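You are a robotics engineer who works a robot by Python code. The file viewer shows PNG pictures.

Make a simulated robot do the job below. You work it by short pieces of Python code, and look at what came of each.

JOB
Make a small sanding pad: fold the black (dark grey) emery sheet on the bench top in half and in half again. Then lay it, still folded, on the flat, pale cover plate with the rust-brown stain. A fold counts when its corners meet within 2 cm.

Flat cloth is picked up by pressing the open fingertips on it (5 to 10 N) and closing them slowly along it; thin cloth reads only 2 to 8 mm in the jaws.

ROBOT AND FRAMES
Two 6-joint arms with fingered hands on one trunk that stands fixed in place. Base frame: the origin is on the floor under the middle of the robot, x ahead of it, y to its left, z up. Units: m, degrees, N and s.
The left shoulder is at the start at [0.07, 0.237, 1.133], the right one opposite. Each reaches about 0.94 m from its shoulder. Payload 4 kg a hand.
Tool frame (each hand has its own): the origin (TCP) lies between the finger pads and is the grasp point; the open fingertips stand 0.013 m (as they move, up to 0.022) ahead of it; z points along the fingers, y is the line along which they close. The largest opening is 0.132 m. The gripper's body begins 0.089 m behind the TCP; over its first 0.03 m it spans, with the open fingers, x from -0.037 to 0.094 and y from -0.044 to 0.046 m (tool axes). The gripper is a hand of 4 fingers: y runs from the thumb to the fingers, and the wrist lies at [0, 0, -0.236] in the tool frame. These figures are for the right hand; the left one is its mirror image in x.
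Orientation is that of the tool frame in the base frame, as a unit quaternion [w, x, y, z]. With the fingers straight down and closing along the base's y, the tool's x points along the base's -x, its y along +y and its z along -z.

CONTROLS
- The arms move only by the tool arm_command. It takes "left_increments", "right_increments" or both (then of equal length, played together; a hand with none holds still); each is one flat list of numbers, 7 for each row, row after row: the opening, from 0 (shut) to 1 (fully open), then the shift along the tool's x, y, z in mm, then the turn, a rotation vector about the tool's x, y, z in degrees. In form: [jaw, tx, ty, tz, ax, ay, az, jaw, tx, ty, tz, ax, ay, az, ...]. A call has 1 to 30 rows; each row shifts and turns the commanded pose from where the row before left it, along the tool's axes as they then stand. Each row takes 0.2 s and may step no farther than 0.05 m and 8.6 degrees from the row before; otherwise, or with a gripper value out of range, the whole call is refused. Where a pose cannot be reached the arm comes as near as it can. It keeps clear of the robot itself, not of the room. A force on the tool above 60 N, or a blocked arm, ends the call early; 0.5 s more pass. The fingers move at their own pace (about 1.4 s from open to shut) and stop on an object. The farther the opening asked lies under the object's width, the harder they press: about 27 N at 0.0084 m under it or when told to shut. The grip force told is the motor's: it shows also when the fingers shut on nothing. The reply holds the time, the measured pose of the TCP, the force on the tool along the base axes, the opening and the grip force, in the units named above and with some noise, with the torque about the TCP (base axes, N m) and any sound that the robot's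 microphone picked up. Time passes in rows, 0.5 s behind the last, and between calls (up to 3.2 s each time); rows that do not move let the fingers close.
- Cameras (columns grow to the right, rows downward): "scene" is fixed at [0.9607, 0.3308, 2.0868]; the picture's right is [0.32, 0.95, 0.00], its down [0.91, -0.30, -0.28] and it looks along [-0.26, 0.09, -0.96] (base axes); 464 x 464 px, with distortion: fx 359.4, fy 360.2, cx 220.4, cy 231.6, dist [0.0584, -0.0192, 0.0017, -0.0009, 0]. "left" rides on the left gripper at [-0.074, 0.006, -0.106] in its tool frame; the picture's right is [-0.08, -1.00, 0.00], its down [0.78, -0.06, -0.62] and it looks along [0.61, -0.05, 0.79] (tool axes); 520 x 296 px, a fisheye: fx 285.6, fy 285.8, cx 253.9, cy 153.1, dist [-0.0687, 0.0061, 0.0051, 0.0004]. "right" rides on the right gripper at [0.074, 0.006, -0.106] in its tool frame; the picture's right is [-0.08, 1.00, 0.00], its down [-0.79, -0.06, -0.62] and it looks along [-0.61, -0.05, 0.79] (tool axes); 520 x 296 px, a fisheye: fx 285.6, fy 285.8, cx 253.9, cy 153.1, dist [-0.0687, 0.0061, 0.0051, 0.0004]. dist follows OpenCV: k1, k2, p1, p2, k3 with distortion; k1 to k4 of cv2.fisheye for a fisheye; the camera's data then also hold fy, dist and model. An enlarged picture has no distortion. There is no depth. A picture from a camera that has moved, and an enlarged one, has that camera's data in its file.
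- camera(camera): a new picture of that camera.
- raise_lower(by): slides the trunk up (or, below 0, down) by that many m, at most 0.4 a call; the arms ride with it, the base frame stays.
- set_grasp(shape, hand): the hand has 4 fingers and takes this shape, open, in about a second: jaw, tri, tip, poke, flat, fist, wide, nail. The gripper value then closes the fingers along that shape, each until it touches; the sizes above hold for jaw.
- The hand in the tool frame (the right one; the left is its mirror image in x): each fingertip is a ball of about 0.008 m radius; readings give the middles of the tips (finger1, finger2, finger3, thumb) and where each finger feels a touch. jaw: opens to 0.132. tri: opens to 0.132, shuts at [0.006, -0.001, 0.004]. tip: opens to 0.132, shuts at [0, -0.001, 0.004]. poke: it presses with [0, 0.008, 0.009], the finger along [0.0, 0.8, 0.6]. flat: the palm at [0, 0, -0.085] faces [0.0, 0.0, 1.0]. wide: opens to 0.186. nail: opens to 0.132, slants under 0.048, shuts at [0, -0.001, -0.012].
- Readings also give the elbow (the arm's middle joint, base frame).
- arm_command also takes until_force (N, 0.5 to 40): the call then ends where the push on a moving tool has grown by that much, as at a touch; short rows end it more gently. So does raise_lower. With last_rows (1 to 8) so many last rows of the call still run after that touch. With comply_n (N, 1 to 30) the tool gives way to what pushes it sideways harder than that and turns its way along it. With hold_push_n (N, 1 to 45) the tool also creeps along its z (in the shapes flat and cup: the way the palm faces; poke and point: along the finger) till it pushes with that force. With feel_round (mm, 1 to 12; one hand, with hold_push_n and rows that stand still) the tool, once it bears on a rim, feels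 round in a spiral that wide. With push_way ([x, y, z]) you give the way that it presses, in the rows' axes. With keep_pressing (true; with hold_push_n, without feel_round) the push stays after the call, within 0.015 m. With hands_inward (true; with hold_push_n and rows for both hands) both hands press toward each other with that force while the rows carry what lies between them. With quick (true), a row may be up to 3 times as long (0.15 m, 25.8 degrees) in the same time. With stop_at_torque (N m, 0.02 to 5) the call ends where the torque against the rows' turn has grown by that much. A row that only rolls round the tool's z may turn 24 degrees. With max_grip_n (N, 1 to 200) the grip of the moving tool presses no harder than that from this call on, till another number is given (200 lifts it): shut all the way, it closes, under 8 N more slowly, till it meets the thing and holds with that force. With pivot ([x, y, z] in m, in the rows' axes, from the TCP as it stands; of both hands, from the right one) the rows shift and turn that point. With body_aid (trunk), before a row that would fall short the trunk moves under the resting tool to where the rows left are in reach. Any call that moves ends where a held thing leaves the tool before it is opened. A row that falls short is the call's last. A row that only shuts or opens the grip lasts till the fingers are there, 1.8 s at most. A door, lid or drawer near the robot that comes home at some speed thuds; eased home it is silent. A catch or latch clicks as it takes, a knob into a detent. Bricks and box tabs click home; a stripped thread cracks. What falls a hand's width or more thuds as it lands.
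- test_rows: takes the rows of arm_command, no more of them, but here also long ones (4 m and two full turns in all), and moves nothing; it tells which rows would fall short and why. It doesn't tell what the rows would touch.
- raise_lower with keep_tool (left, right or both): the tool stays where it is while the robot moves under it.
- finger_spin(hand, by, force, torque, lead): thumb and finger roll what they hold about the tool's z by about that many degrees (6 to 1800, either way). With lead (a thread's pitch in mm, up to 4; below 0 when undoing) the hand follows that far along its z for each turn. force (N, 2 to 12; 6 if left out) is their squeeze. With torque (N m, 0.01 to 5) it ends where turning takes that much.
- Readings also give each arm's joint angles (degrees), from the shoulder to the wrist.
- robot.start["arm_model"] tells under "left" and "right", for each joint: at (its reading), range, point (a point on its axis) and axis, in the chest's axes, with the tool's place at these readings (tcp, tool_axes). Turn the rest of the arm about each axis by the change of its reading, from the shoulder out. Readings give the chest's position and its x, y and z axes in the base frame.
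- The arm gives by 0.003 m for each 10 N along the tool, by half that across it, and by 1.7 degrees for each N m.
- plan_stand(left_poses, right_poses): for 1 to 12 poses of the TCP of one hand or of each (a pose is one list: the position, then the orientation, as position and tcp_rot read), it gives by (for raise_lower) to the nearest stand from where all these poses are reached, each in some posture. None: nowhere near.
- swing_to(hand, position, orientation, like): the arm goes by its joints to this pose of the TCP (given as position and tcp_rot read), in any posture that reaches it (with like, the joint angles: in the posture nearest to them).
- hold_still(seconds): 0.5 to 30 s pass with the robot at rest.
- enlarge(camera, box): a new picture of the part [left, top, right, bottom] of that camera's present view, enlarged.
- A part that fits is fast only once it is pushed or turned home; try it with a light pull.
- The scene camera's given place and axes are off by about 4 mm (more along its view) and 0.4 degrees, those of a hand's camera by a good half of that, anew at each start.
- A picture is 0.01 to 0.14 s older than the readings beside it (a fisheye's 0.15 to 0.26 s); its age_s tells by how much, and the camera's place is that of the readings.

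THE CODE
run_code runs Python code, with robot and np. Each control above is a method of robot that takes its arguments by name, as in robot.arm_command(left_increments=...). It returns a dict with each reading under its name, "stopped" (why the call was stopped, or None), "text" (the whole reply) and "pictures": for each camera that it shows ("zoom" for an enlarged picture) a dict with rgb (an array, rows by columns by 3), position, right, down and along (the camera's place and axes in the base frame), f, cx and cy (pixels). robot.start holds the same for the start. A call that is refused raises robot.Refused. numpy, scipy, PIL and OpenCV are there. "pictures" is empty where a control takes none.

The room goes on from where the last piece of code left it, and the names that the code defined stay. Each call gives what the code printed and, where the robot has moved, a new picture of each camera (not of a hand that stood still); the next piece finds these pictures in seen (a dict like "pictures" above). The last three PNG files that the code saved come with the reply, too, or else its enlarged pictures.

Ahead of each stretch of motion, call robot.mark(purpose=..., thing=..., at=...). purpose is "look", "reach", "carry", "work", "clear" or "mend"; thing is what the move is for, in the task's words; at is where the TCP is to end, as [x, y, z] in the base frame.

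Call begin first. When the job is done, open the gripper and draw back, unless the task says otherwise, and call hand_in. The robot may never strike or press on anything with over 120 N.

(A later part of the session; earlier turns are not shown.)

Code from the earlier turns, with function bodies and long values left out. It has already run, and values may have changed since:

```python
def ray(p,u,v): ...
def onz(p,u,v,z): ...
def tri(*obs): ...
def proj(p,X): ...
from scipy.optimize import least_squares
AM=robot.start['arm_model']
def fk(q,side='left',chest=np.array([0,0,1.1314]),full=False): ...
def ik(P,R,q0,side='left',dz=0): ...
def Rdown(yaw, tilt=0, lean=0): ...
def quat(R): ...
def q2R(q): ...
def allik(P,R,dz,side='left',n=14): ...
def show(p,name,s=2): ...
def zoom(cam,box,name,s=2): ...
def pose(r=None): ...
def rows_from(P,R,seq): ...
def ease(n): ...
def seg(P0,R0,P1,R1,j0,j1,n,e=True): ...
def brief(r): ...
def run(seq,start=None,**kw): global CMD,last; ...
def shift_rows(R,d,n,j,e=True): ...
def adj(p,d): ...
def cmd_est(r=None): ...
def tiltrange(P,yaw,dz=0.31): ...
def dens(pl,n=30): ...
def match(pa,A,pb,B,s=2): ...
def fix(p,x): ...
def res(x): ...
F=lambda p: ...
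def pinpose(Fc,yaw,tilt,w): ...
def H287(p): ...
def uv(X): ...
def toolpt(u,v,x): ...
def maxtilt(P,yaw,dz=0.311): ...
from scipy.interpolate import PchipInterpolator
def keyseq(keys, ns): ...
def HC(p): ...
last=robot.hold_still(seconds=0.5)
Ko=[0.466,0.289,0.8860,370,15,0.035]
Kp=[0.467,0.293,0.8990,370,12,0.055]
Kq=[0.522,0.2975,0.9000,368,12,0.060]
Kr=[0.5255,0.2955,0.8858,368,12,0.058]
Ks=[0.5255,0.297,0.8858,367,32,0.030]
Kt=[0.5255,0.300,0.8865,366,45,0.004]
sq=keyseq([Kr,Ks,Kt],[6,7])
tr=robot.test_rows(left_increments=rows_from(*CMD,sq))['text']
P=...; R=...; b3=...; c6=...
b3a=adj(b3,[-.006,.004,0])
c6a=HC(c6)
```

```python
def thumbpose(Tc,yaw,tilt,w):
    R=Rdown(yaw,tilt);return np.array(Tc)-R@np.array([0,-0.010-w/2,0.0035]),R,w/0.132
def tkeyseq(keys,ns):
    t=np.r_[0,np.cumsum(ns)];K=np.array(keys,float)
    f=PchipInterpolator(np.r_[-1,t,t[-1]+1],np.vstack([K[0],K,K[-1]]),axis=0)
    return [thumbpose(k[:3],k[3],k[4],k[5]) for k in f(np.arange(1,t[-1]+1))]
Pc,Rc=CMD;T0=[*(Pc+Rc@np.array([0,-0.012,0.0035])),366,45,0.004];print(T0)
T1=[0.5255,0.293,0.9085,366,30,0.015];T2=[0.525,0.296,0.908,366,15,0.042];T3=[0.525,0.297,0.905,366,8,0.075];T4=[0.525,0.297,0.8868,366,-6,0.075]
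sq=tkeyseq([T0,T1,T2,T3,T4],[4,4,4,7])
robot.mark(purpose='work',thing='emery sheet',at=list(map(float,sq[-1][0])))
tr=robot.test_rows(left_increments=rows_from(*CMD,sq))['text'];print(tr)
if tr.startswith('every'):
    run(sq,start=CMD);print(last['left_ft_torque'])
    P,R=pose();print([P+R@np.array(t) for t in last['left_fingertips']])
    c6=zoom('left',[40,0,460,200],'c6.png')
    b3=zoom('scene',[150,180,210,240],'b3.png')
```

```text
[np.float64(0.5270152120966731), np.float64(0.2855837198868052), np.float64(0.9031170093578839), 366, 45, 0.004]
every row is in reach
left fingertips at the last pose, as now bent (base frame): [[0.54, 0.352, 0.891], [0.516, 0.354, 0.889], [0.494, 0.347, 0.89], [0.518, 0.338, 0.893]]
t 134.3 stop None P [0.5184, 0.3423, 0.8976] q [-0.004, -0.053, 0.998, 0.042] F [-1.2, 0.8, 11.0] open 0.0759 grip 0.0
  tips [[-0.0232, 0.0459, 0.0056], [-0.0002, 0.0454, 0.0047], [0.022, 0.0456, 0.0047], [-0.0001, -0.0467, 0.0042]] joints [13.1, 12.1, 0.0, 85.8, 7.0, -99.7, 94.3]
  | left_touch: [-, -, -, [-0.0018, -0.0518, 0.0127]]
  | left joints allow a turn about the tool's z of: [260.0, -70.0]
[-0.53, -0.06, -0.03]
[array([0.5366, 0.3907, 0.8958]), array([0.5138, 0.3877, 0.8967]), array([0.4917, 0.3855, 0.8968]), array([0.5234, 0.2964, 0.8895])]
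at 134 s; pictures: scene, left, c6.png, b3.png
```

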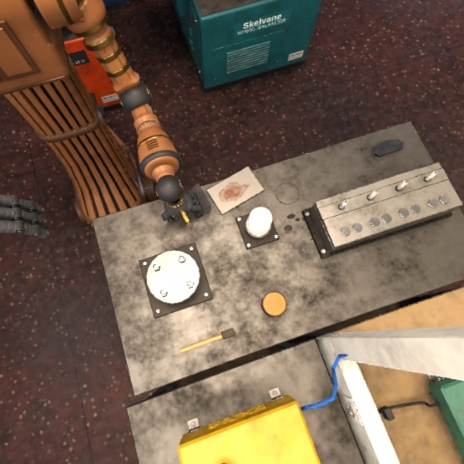

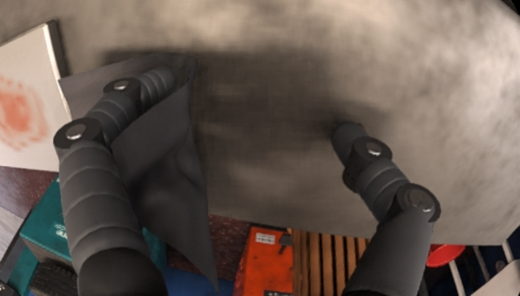

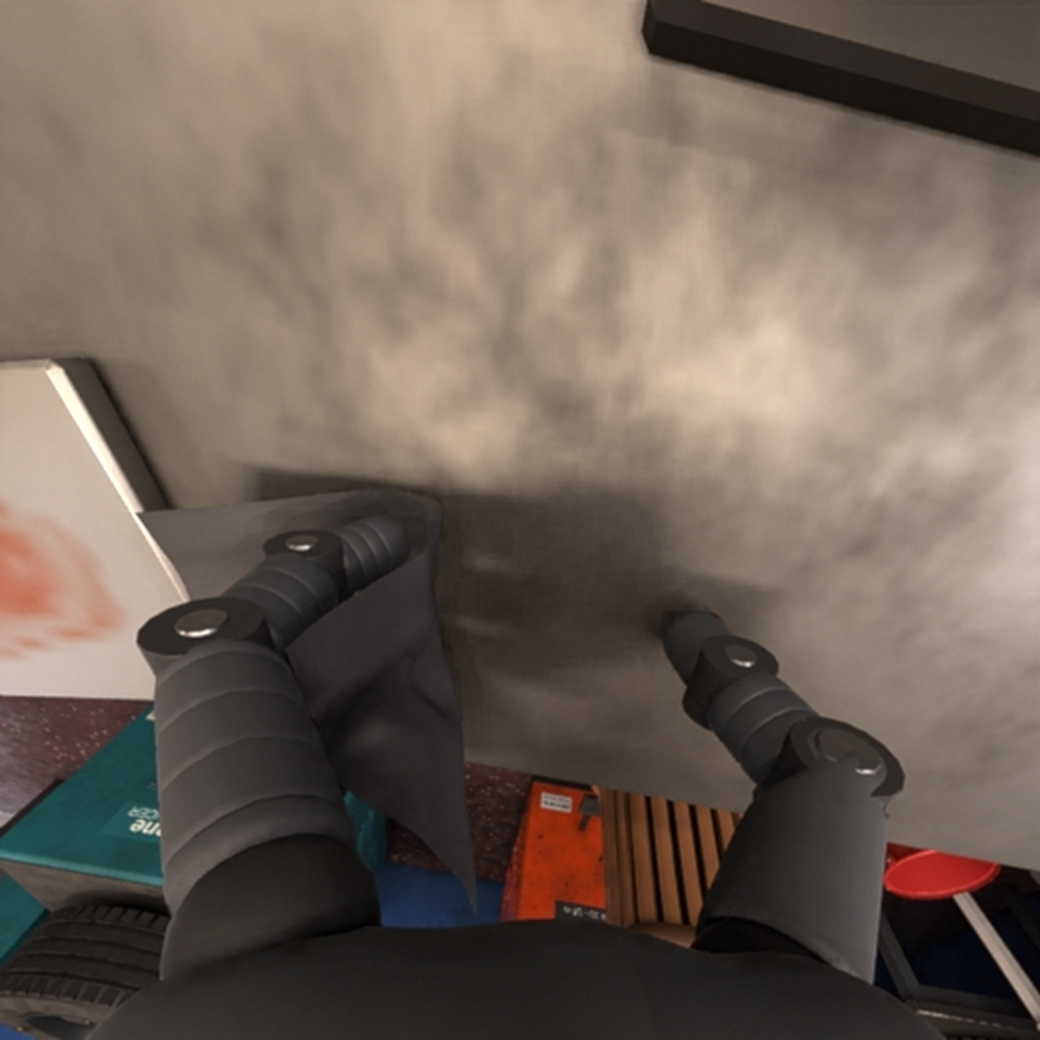

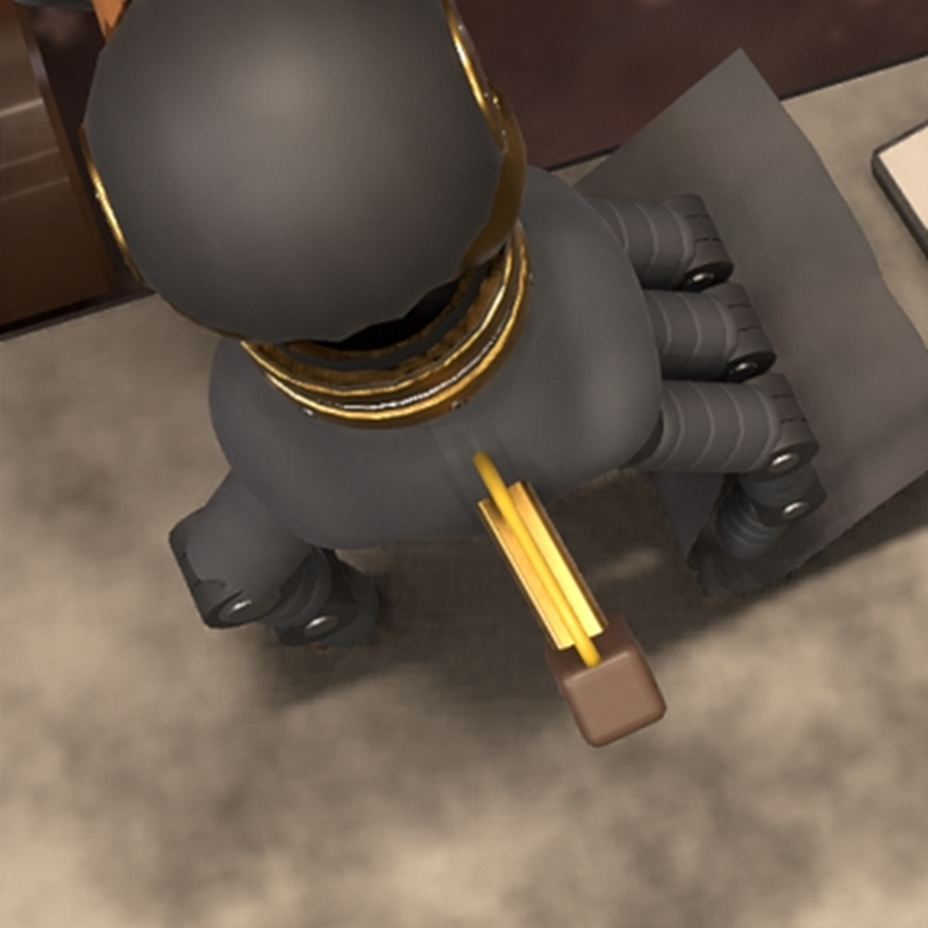

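```python
print(last['text'])
z1=zoom('scene',[160,160,260,260],'a.png')
r=robot.camera(camera='left')
from PIL import Image
Image.fromarray(r['pictures']['left']['rgb']).resize((1040,592),Image.LANCZOS).save('b.png')
```

```text
time_s: 134.3
left_position: [0.5184, 0.3423, 0.8976]
left_tcp_rot: [-0.004, -0.053, 0.998, 0.042]
left_contact_force: [-1.2, 0.8, 11.0]
left_ft_torque: [-0.53, -0.06, -0.03]
left_opening: 0.0759
left_gripper_force: 0.0
left_shape: jaw
left_fingertips: [[-0.0232, 0.0459, 0.0056], [-0.0002, 0.0454, 0.0047], [0.022, 0.0456, 0.0047], [-0.0001, -0.0467, 0.0042]]
left_touch: [-, -, -, [-0.0018, -0.0518, 0.0127]]
left_joint angles: [13.1, 12.1, 0.0, 85.8, 7.0, -99.7, 94.3]
left_elbow: [0.1818, 0.3108, 1.1091]
right_position: [0.6647, 0.0199, 1.4748]
right_tcp_rot: [0.0, 0.0, 1.0, 0.0]
right_contact_force: [1.2, -0.4, -0.7]
right_ft_torque: [-0.02, 0.02, 0.02]
right_opening: 0.1317
right_gripper_force: 0.1
right_shape: jaw
right_fingertips: [[0.0232, 0.0738, 0.0055], [0.0001, 0.0745, 0.0057], [-0.0231, 0.0732, 0.0052], [-0.0001, -0.0749, 0.0037]]
right_joint angles: [111.4, -21.5, 0.0, 5.4, 8.5, -115.2, -66.2]
right_elbow: [0.37, -0.1082, 1.5936]
left joints allow a turn about the tool's z of: [260.0, -70.0]
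trunk travel left (down, up): [-0.926, 0.014]
chest position: [-0.001, -0.0003, 1.4429]
chest axes: [[1.0, -0.0001, 0.0006], [0.0001, 1.0, 0.0003], [-0.0006, -0.0003, 1.0]]
at 134 s; pictures: a.png, b.png
```

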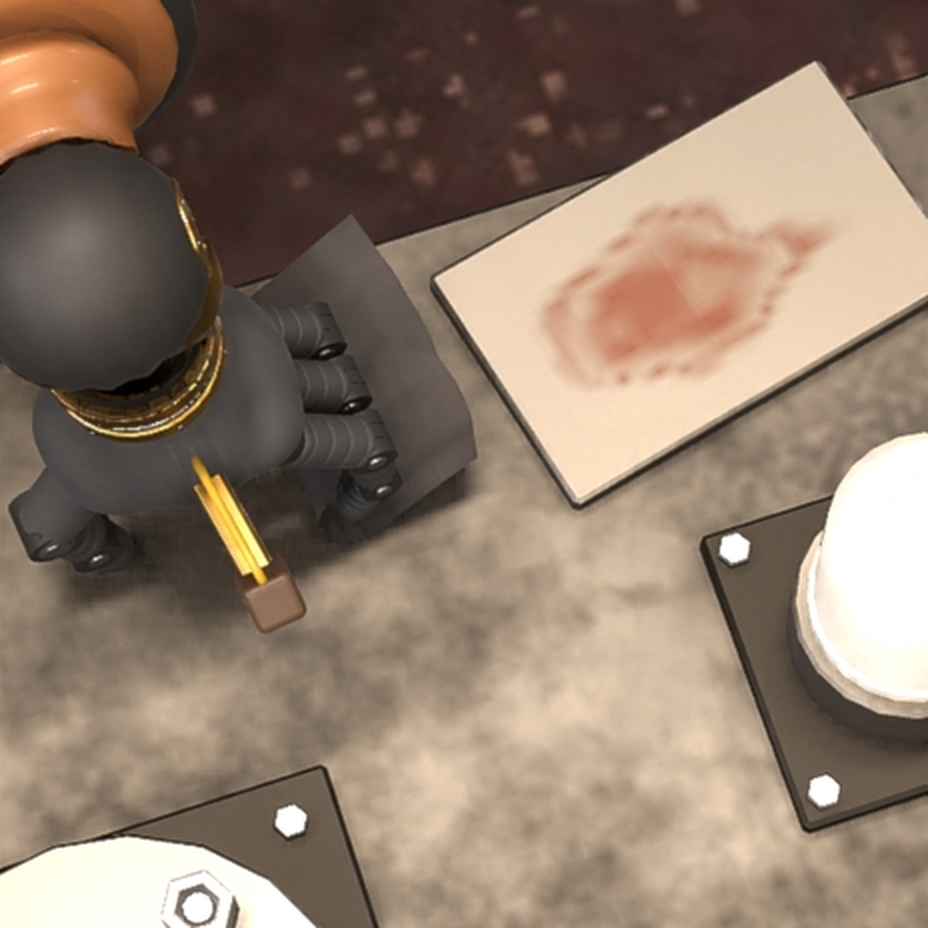

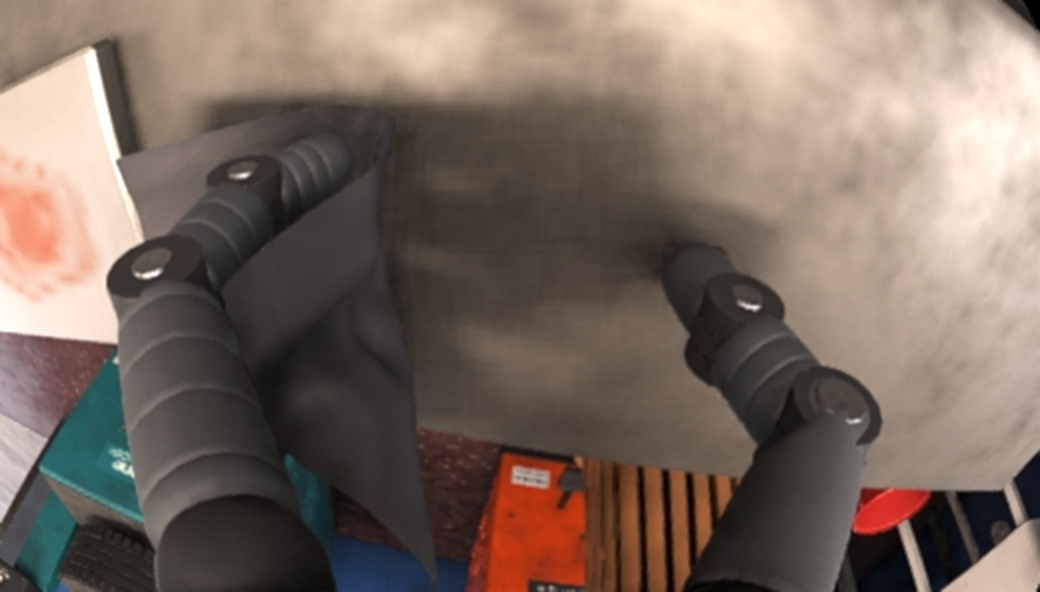

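```python
z1=zoom('scene',[170,175,220,225],'a.png')
z2=zoom('left',[40,20,280,296],'b.png')
r=robot.camera(camera='right')
Image.fromarray(r['pictures']['right']['rgb']).resize((1040,592),Image.LANCZOS).save('c.png')
pr=r['pictures']['right']
print(proj(pr,[0.5,0.4,0.89]))
```

```text
[399.8748 -53.6419]
at 134 s; pictures: a.png, b.png, c.png
```

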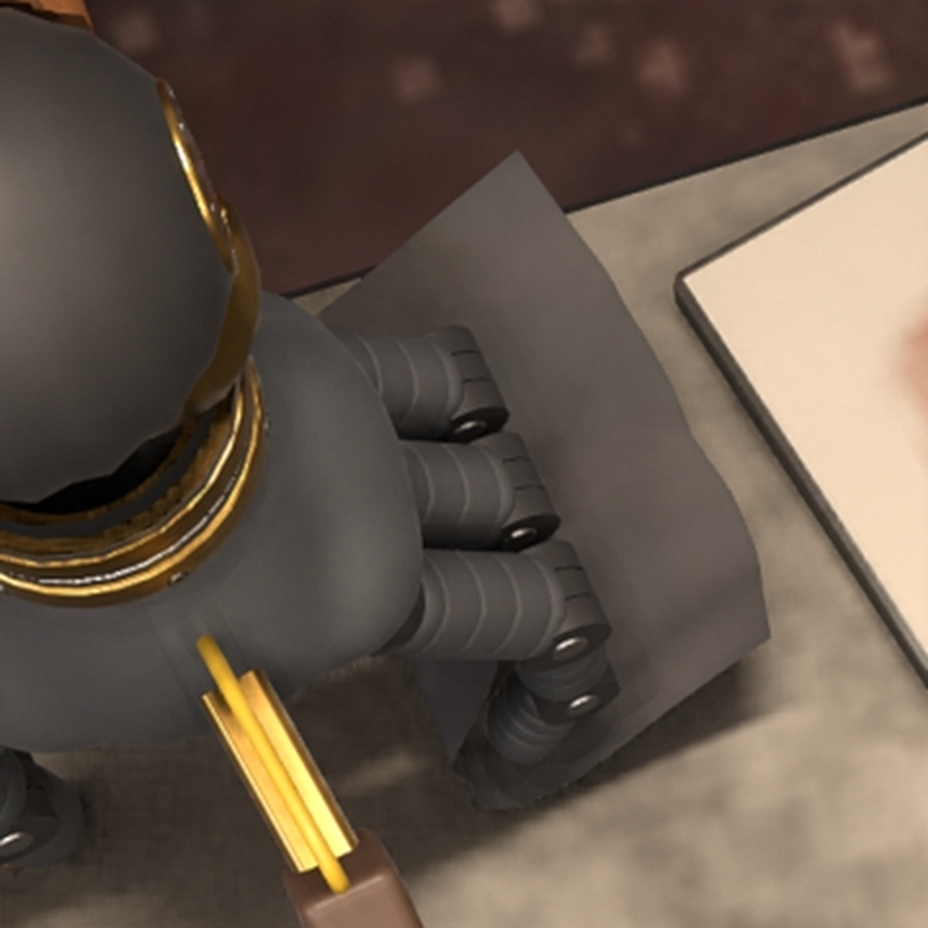

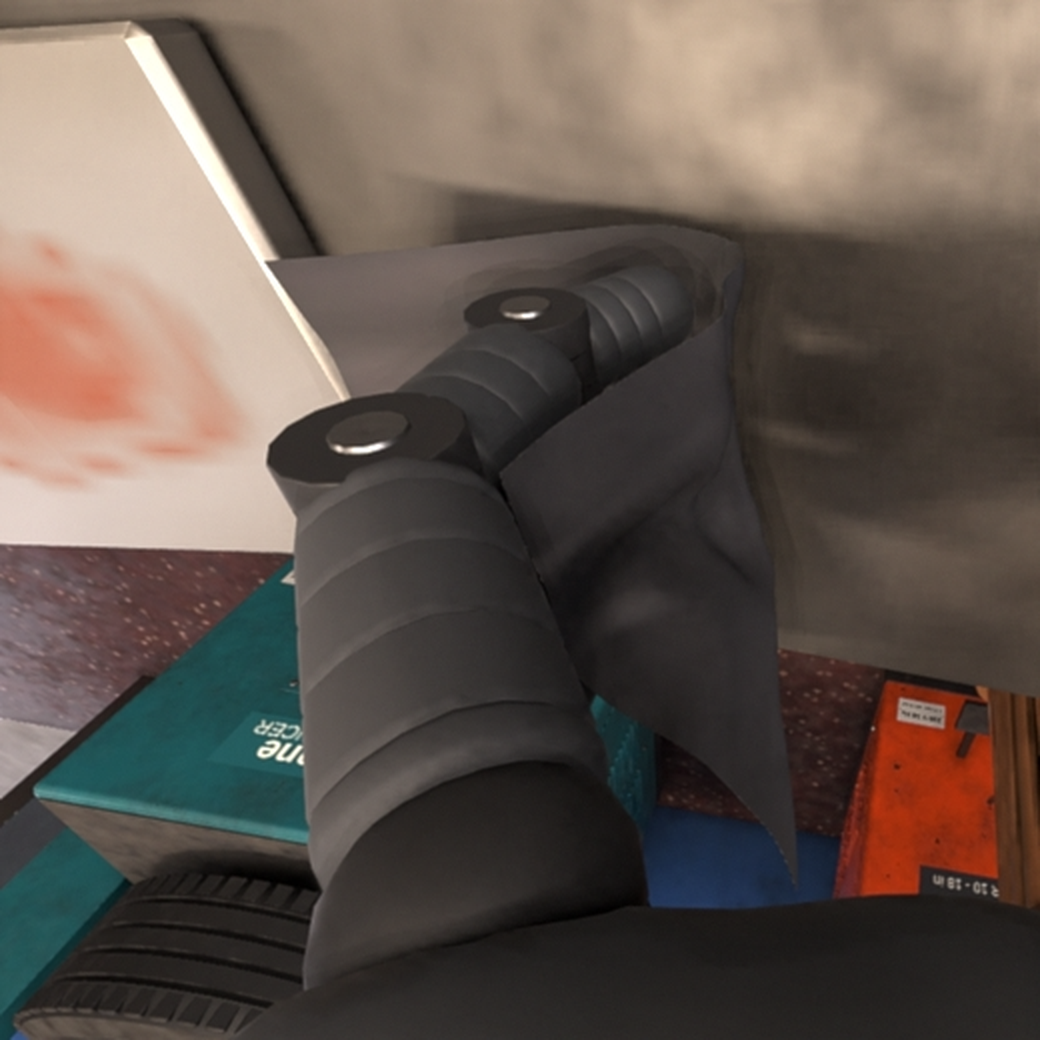

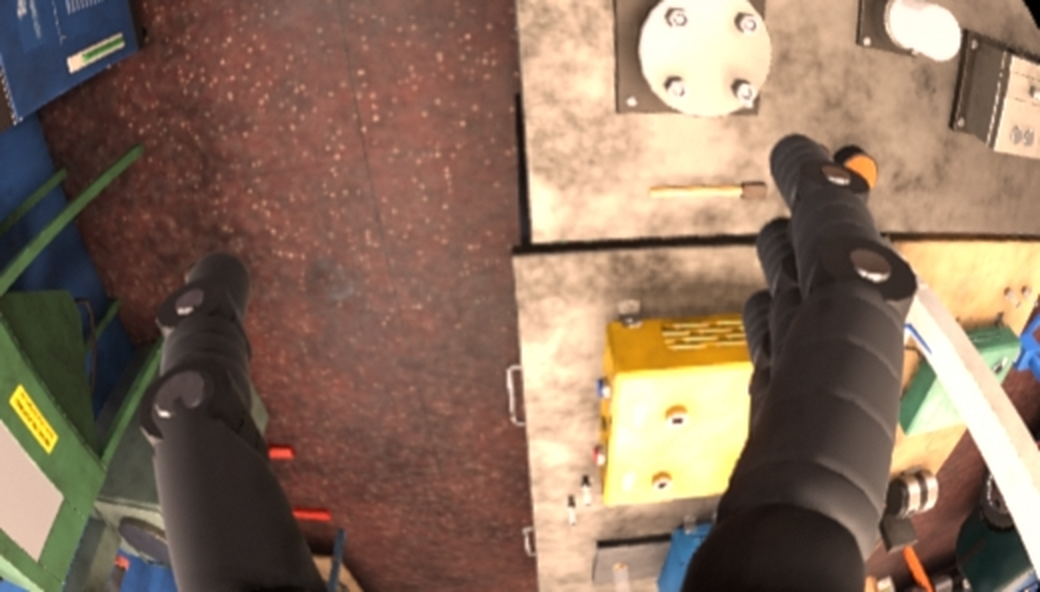

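```python
S=adj(z1,[-.006,.004,0]);H=HC(z2)
print('bottom far corner',tri((S,770/2,637/2),(H,268/2,262/2)))
print('spine far top',tri((S,455/2,770/2),(H,722/2,318/2)))
print('spine far bottom',tri((S,490/2,812/2),(H,700/2,232/2)))
for z in [0.881,0.89,0.9,0.91,0.92]:
    print(z,'near bottom corner',onz(S,518/2,151/2,z).round(4),'top near corner',onz(H,795/2,887/2,z+0.02).round(4),'top far',onz(H,500/2,470/2,z+0.03).round(4))
print(onz(S,680/2,275/2,0.889),onz(H,130/2,30/2,0.889))
```

```text
bottom far corner (array([0.5434, 0.4384, 0.9149]), [0.0029, 0.0029])
spine far top (array([0.5533, 0.3737, 0.9242]), [0.0029, 0.0029])
spine far bottom (array([0.5587, 0.3791, 0.9117]), [0.0026, 0.0026])
0.881 near bottom corner [0.4232 0.4265 0.881 ] top near corner [0.3342 0.3471 0.901 ] top far [0.5066 0.4139 0.911 ]
0.89 near bottom corner [0.4272 0.4259 0.89  ] top near corner [0.3566 0.3474 0.91  ] top far [0.5148 0.4078 0.92  ]
0.9 near bottom corner [0.4316 0.4251 0.9   ] top near corner [0.3816 0.3478 0.92  ] top far [0.5239 0.4011 0.93  ]
0.91 near bottom corner [0.436  0.4243 0.91  ] top near corner [0.4065 0.3482 0.93  ] top far [0.533  0.3944 0.94  ]
0.92 near bottom corner [0.4404 0.4236 0.92  ] top near corner [0.4314 0.3486 0.94  ] top far [0.5421 0.3876 0.95  ]
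[0.4614 0.4478 0.889 ] [0.5595 0.4718 0.889 ]
at 134 s; pictures: none, as the robot has not moved
```

```python
r=robot.camera(camera='scene');show(r['pictures']['scene'],'a.png',2)
z3=zoom('scene',[70,160,230,320],'b.png')
```

```text
at 134 s; pictures: a.png, b.png
```

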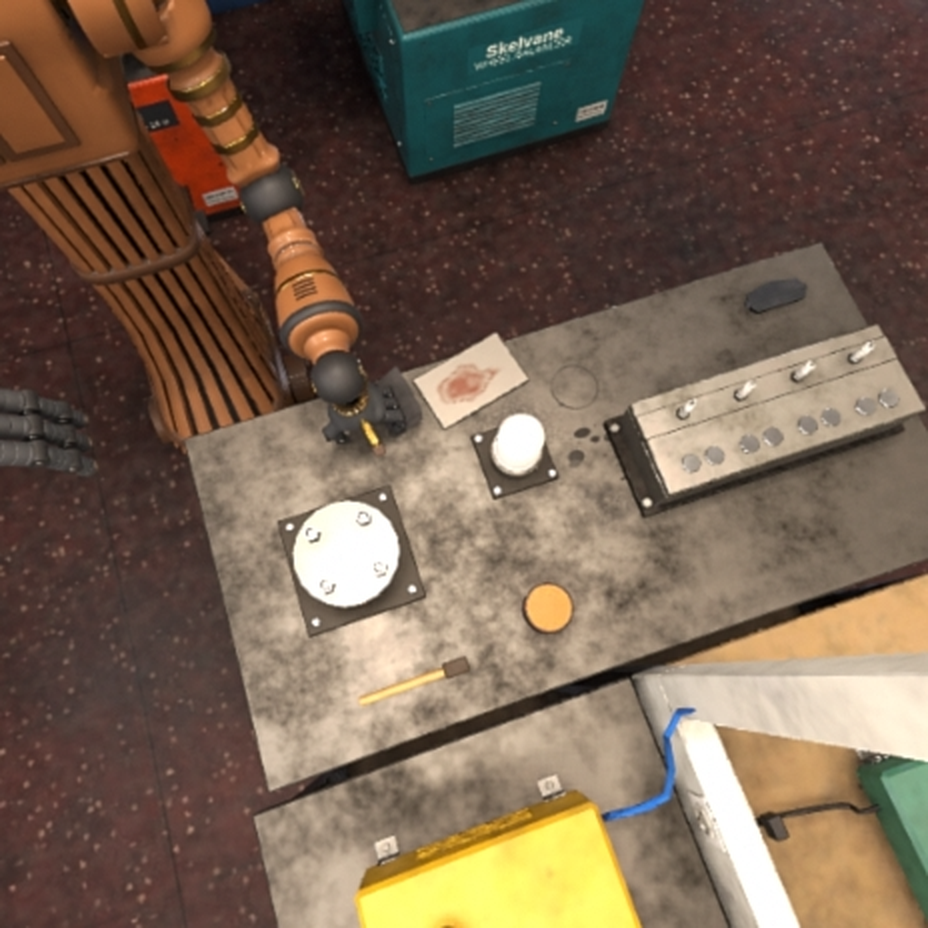

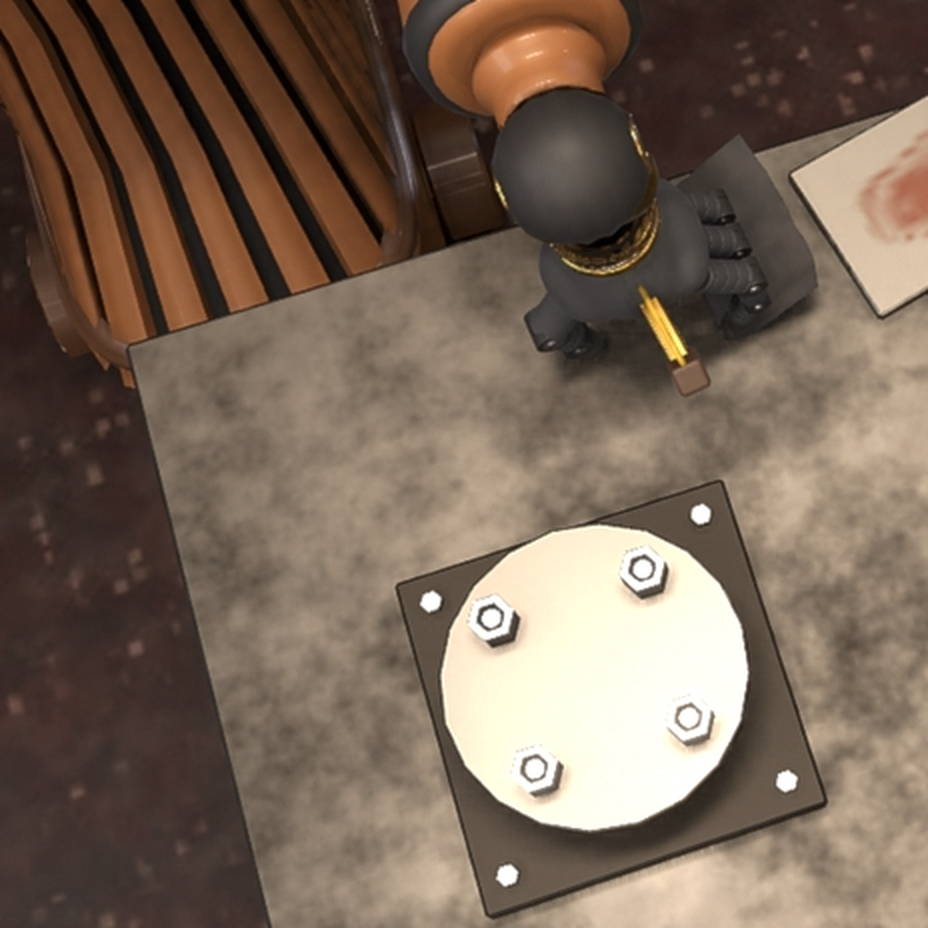

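```python
rng=np.random.default_rng(0)
def ikz(P,zdir,side='right',dz=0.311,n=12):
    m=AM[side];idx=[0,1,3,4,5]
    lo=np.array([m['range'][i][0] for i in idx])+2;hi=np.array([m['range'][i][1] for i in idx])-2
    ch=np.array([0,0,1.1314+dz]);out=[]
    def f(x):
        q=np.zeros(7);q[idx]=x;p,r=fk(q,side,ch)
        return np.r_[(p-P)*5,r[:,2]-zdir]
    for k in range(n):
        s=least_squares(f,lo+(hi-lo)*rng.random(5),bounds=(lo,hi))
        out.append((np.linalg.norm(s.fun),s.x.round(0)))
    out.sort(key=lambda a:a[0]);return out[0]
for y in [0.06,0.12,0.2,0.28]:
    for a in [0,20,35,50]:
        for b in [0,25]:
            zd=np.array([np.sin(np.radians(b)),np.sin(np.radians(a))*np.cos(np.radians(b)),-np.cos(np.radians(a))*np.cos(np.radians(b))])
            e,q=ikz(np.array([0.49,y,0.893]),zd,n=4)
            print(y,a,b,round(e,3),q)
```

```text
0.06 0 0 0.606 [  17.  -16.   69. -162.   93.]
0.06 0 25 0.544 [  0. -21.  88.   4. -71.]
0.06 20 0 0.185 [ 13. -21.  76.   7. -91.]
0.06 20 25 0.312 [ -3. -21.  90.  14. -68.]
0.06 35 0 0.007 [  9. -21.  80.  14. -88.]
0.06 35 25 0.142 [  -6.  -21.   91. -158.   64.]
0.06 50 0 0.0 [  9. -14.  76.  36. -84.]
0.06 50 25 0.0 [ -8. -20.  90.  33. -60.]
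0.12 0 0 0.561 [ 34. -21.  41.   5. -88.]
0.12 0 25 0.716 [   1.  -21.   81. -162.   63.]
0.12 20 0 0.34 [ 20. -21.  63.  14. -87.]
0.12 20 25 0.474 [   1.  -21.   81. -159.   66.]
0.12 35 0 0.166 [  14.  -21.   69. -159.   84.]
0.12 35 25 0.306 [  -1.  -21.   81. -151.   62.]
0.12 50 0 0.0 [ 10. -21.  71.  30. -80.]
0.12 50 25 0.145 [  -3.  -21.   81. -141.   59.]
0.2 0 0 0.734 [  52.  -21.    4. -159.   67.]
0.2 0 25 0.904 [  15.  -21.   60. -160.   65.]
0.2 20 0 0.52 [ 50. -21.   4.  30. -64.]
0.2 20 25 0.681 [  10.  -21.   63. -149.   61.]
0.2 35 0 2.079 [-64. 145. 133. -84. -37.]
0.2 35 25 0.517 [   8.  -21.   63. -140.   58.]
0.2 50 0 0.202 [  21.  -21.   48. -140.   73.]
0.2 50 25 0.359 [   6.  -21.   62. -129.   56.]
0.28 0 0 0.959 [  50.  -21.    4. -147.   62.]
0.28 0 25 1.071 [ 45. -21.   4.  44. -45.]
0.28 20 0 0.73 [  47.  -21.    4. -137.   59.]
0.28 20 25 0.857 [  41.  -21.    4. -121.   43.]
0.28 35 0 0.561 [ 45. -21.   4.  52. -58.]
0.28 35 25 0.698 [  39.  -21.    4. -107.   44.]
0.28 50 0 0.398 [  43.  -21.    4. -118.   58.]
0.28 50 25 0.542 [ 36. -21.   4. -94.  47.]
at 134 s; pictures: none, as the robot has not moved
```

```python
P,R=CMD;Fc=P+R@np.array([0,0.008+0.075/2,0.005]);print(Fc)
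keys=[[*Fc,366,-6,0.075],[0.514,0.387,0.8868,366,10,0.08],[0.538,0.30,0.8868,360,10,0.085],[0.536,0.304,0.908,360,12,0.095],[0.52,0.335,0.922,360,15,0.11]]
seq=keyseq(keys,[4,8,4,5])
print(robot.test_rows(left_increments=rows_from(*CMD,seq))['text'])
robot.mark(purpose='mend',thing='emery sheet',at=[float(x) for x in seq[-1][0]])
r=run(seq,start=CMD)
z1=zoom('scene',[140,170,220,250],'a.png')
z2=zoom('left',[110,0,410,296],'b.png')
```

```text
[0.5153 0.3891 0.895 ]
every row is in reach
left fingertips at the last pose, as now bent (base frame): [[0.541, 0.319, 0.924], [0.518, 0.319, 0.925], [0.495, 0.318, 0.925], [0.518, 0.23, 0.95]]
t 139.0 stop None P [0.5189, 0.2757, 0.9398] q [-0.005, -0.001, 0.991, -0.13] F [-0.7, -1.0, 0.3] open 0.1088 grip 0.0
  tips [[-0.0233, 0.062, 0.0059], [0.0005, 0.0632, 0.0051], [0.0231, 0.0623, 0.0051], [-0.0006, -0.0657, 0.0027]] joints [13.6, 15.2, 0.0, 90.6, 30.7, -104.2, 94.0]
  | left joints allow a turn about the tool's z of: [260.0, -70.0]
at 139 s; pictures: scene, left, a.png, b.png
```

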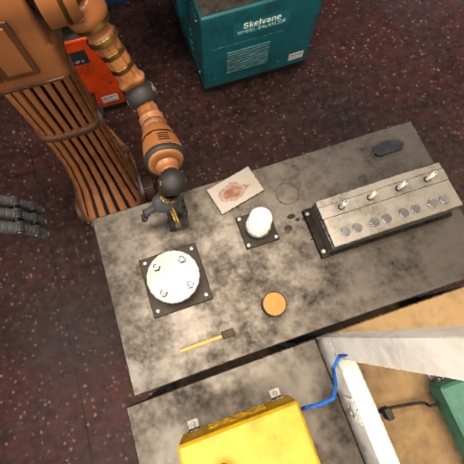

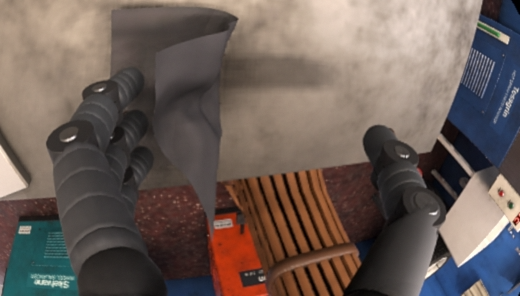

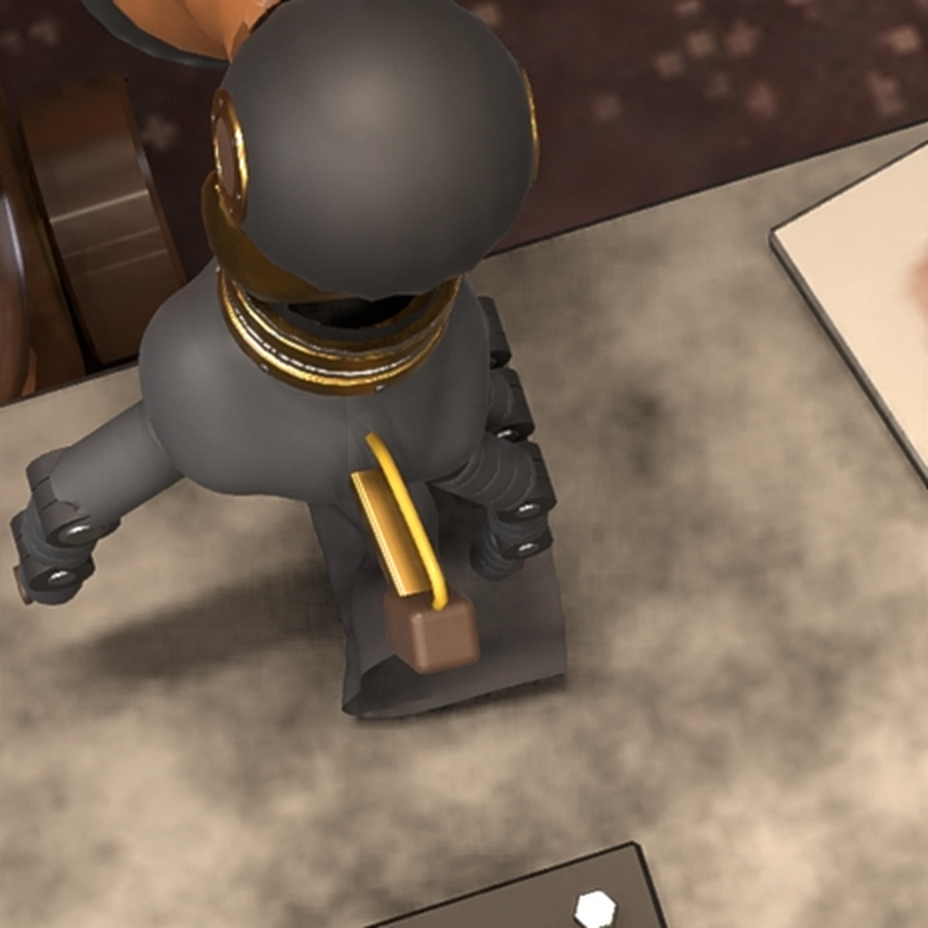

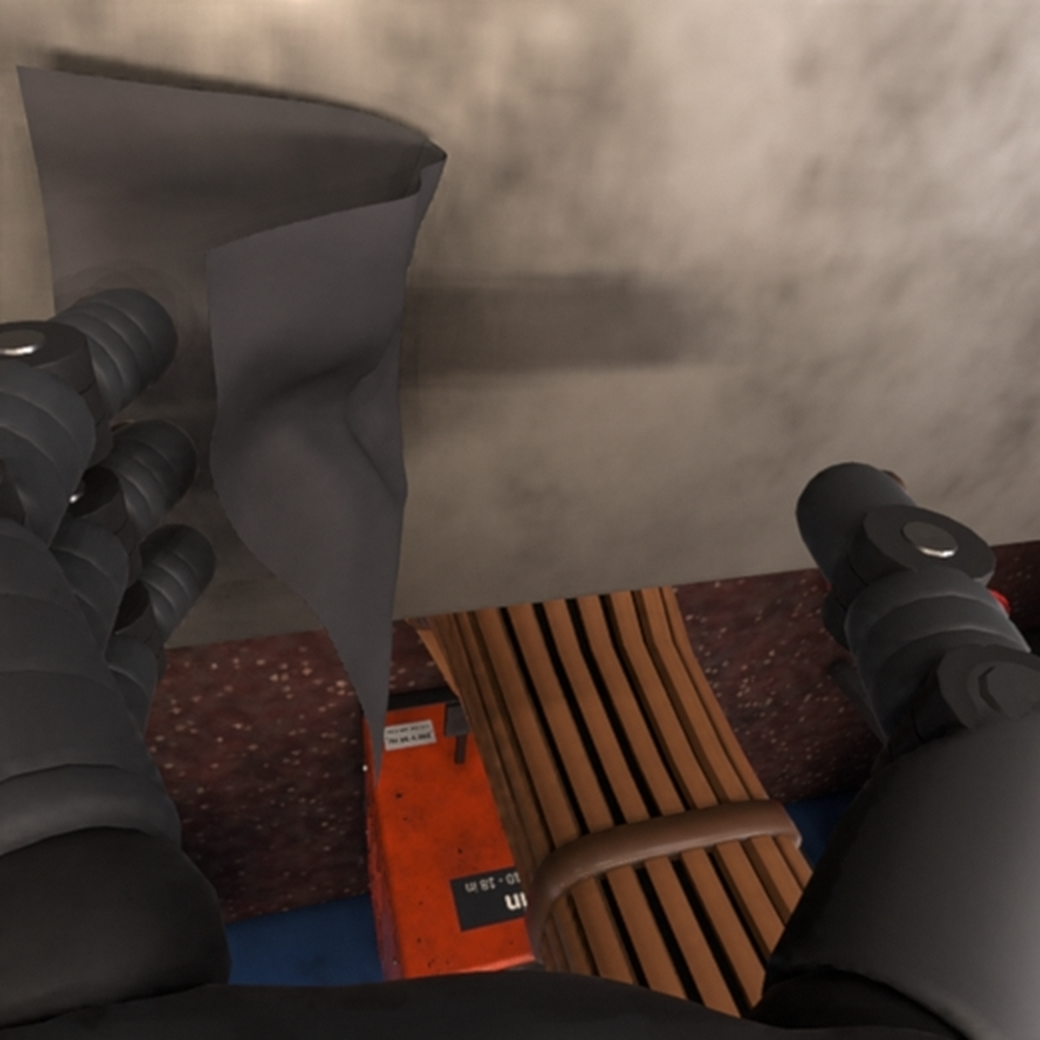

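```python
S=adj(z1,[-.006,.004,0]);H=HC(z2)
print('cam',H['position'])
print('bottom far corner',tri((S,565/2,675/2),(H,19/2,67/2)), onz(H,19/2,67/2,0.885).round(4),onz(S,565/2,675/2,0.885).round(4))
print('spine far',tri((S,342/2,710/2),(H,447/2,155/2)),onz(H,447/2,155/2,0.89).round(4),onz(S,342/2,710/2,0.89).round(4))
print('bottom edge',onz(H,53/2,310/2,0.882).round(4))
for u,v in [(405,290),(400,400),(407,490),(395,600)]:
    print('spine',onz(H,u/2,v/2,0.888).round(4))
for z in [0.93,0.94,0.95]:
    print(z,[onz(H,u/2,v/2,z).round(4) for u,v in [(208,252),(212,470),(300,595),(378,783)]])
z3=zoom('left',[100,20,260,230],'a.png')
a=z3['rgb'].astype(float);a=np.clip((a-30)*2.6,0,255).astype(np.uint8);Image.fromarray(a).resize((1040,1040),Image.LANCZOS).save('a.png')
```

```text
cam [0.5918 0.3135 1.0391]
bottom far corner (array([0.5727, 0.3471, 0.8802]), [0.0035, 0.0035]) [0.5706 0.3483 0.885 ] [0.5771 0.3449 0.885 ]
spine far (array([0.5585, 0.2761, 0.8679]), [0.0026, 0.0026]) [0.5608 0.2796 0.89  ] [0.568  0.2786 0.89  ]
bottom edge [0.53   0.3543 0.882 ]
spine [0.535  0.2869 0.888 ]
spine [0.5099 0.2878 0.888 ]
spine [0.4849 0.286  0.888 ]
spine [0.4483 0.2889 0.888 ]
0.93 [array([0.5564, 0.3211, 0.93  ]), array([0.5218, 0.3255, 0.93  ]), array([0.4924, 0.3139, 0.93  ]), array([0.4264, 0.3   , 0.93  ])]
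0.94 [array([0.5596, 0.3204, 0.94  ]), array([0.5282, 0.3244, 0.94  ]), array([0.5015, 0.3139, 0.94  ]), array([0.4416, 0.3013, 0.94  ])]
0.95 [array([0.5629, 0.3197, 0.95  ]), array([0.5346, 0.3233, 0.95  ]), array([0.5106, 0.3138, 0.95  ]), array([0.4567, 0.3025, 0.95  ])]
at 139 s; pictures: a.png
```

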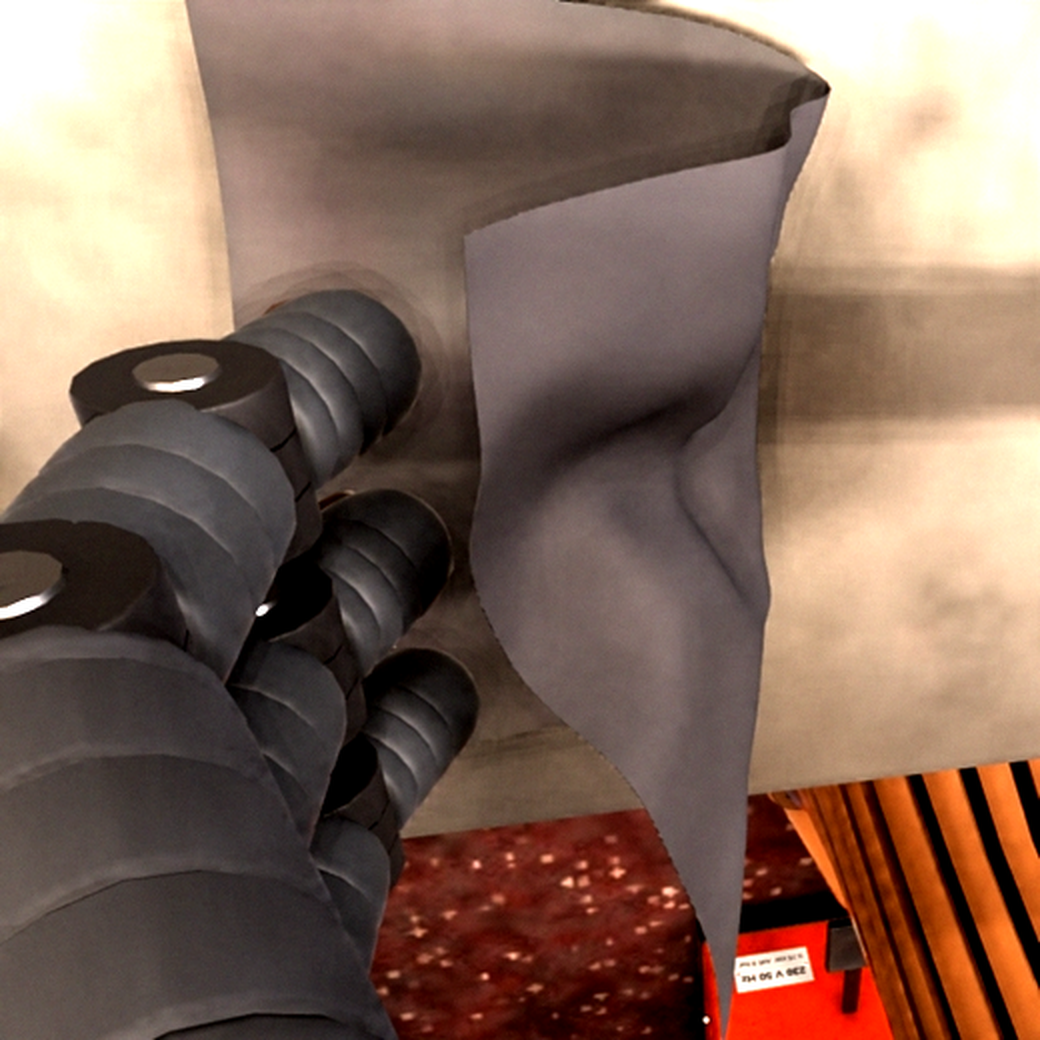

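```python
P,R=CMD;Fc=P+R@np.array([0,0.008+0.11/2,0.005]);print(Fc)
px,py=0.5137,0.349
keys=[[*Fc,360,15,0.11],[px,py,0.895,352,19,0.085],[px,py,0.8862,352,21,0.068],[px,py,0.8862,352,23.5,0.047],[px,py,0.8862,352,25,0.035],[px,py,0.8862,352,20,0.023],[px,py,0.8862,352,9,0.017]]
seq=keyseq(keys,[4,3,3,3,3,4])
print(robot.test_rows(left_increments=rows_from(*CMD,seq))['text'])
robot.mark(purpose='work',thing='emery sheet',at=[float(x) for x in seq[-1][0]])
r=run(seq,start=CMD)
z1=zoom('scene',[140,170,220,250],'a.png')
z2=zoom('left',[130,0,390,260],'b.png')
```

```text
[0.52  0.335 0.922]
every row is in reach
left fingertips at the last pose, as now bent (base frame): [[0.54, 0.391, 0.876], [0.517, 0.395, 0.877], [0.495, 0.398, 0.877], [0.5, 0.27, 0.899]]
t 143.4 stop None P [0.5102, 0.3338, 0.8963] q [-0.008, 0.068, 0.995, -0.077] F [-0.6, -1.9, 8.5] open 0.0183 grip 0.0
  tips [[-0.0224, 0.0163, 0.0051], [-0.0005, 0.0164, 0.005], [0.0233, 0.0159, 0.005], [0.0007, -0.0209, 0.0044]] joints [12.5, 18.3, 0.0, 84.1, 26.8, -98.7, 81.5]
  | left joints allow a turn about the tool's z of: [250.0, -90.0]
at 144 s; pictures: scene, left, a.png, b.png
```

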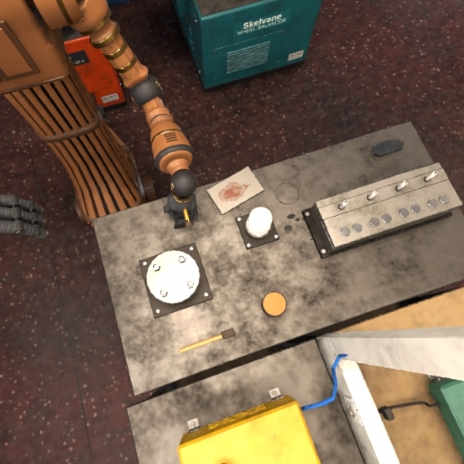

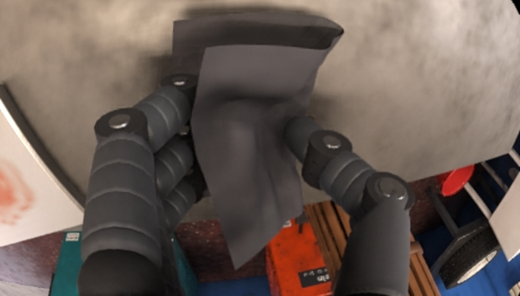

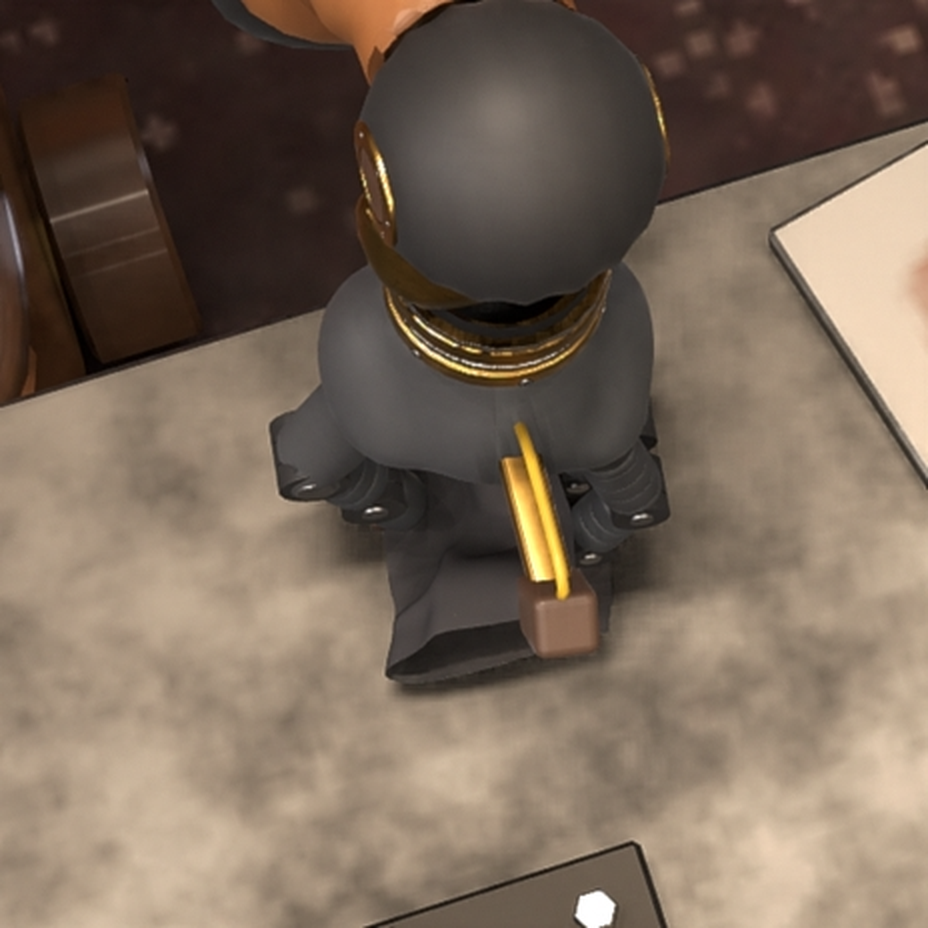

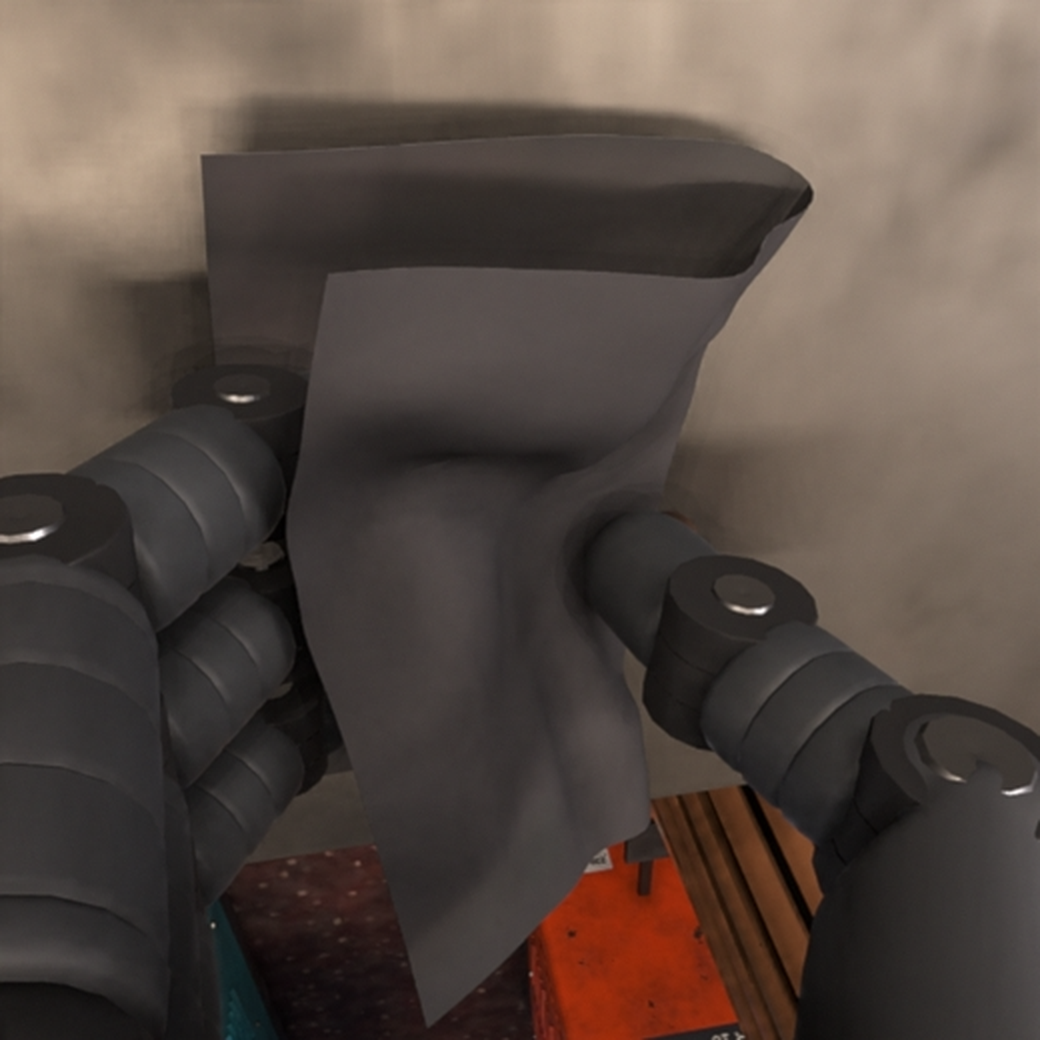

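```python
S=adj(z1,[-.006,.004,0]);H=HC(z2);P,R=pose()
print('cam',H['position'].round(4),'tips',[(P+R@np.array(t)).round(4) for t in last['left_fingertips']],last['left_touch'])
print('bottom far corner',[onz(H,201/2,155/2,z).round(4) for z in (0.882,0.888,0.894)])
print('spine far',[onz(H,812/2,190/2,z).round(4) for z in (0.882,0.89,0.9)],onz(S,388/2,675/2,0.89).round(4))
for u,v in [(705,345),(665,490),(625,660),(648,820)]:
    print('spine',[onz(H,u/2,v/2,z).round(4) for z in (0.885,0.895,0.905)])
for z in [0.91,0.92,0.93,0.94]:
    print(z,[onz(H,u/2,v/2,z).round(4) for u,v in [(745,275),(328,273),(288,520),(350,740),(427,1027)]])
a=z2['rgb'].astype(float);a=np.clip((a-25)*2.6,0,255).astype(np.uint8);Image.fromarray(a).resize((1040,1040),Image.LANCZOS).save('a.png')
```

```text
Traceback (most recent call last):
  File "code86", line 2, in <module>
    print('cam',H['position'].round(4),'tips',[(P+R@np.array(t)).round(4) for t in last['left_fingertips']],last['left_touch'])
                                                                                                            ~~~~^^^^^^^^^^^^^^
KeyError: 'left_touch'
at 144 s; pictures: none, as the robot has not moved
```

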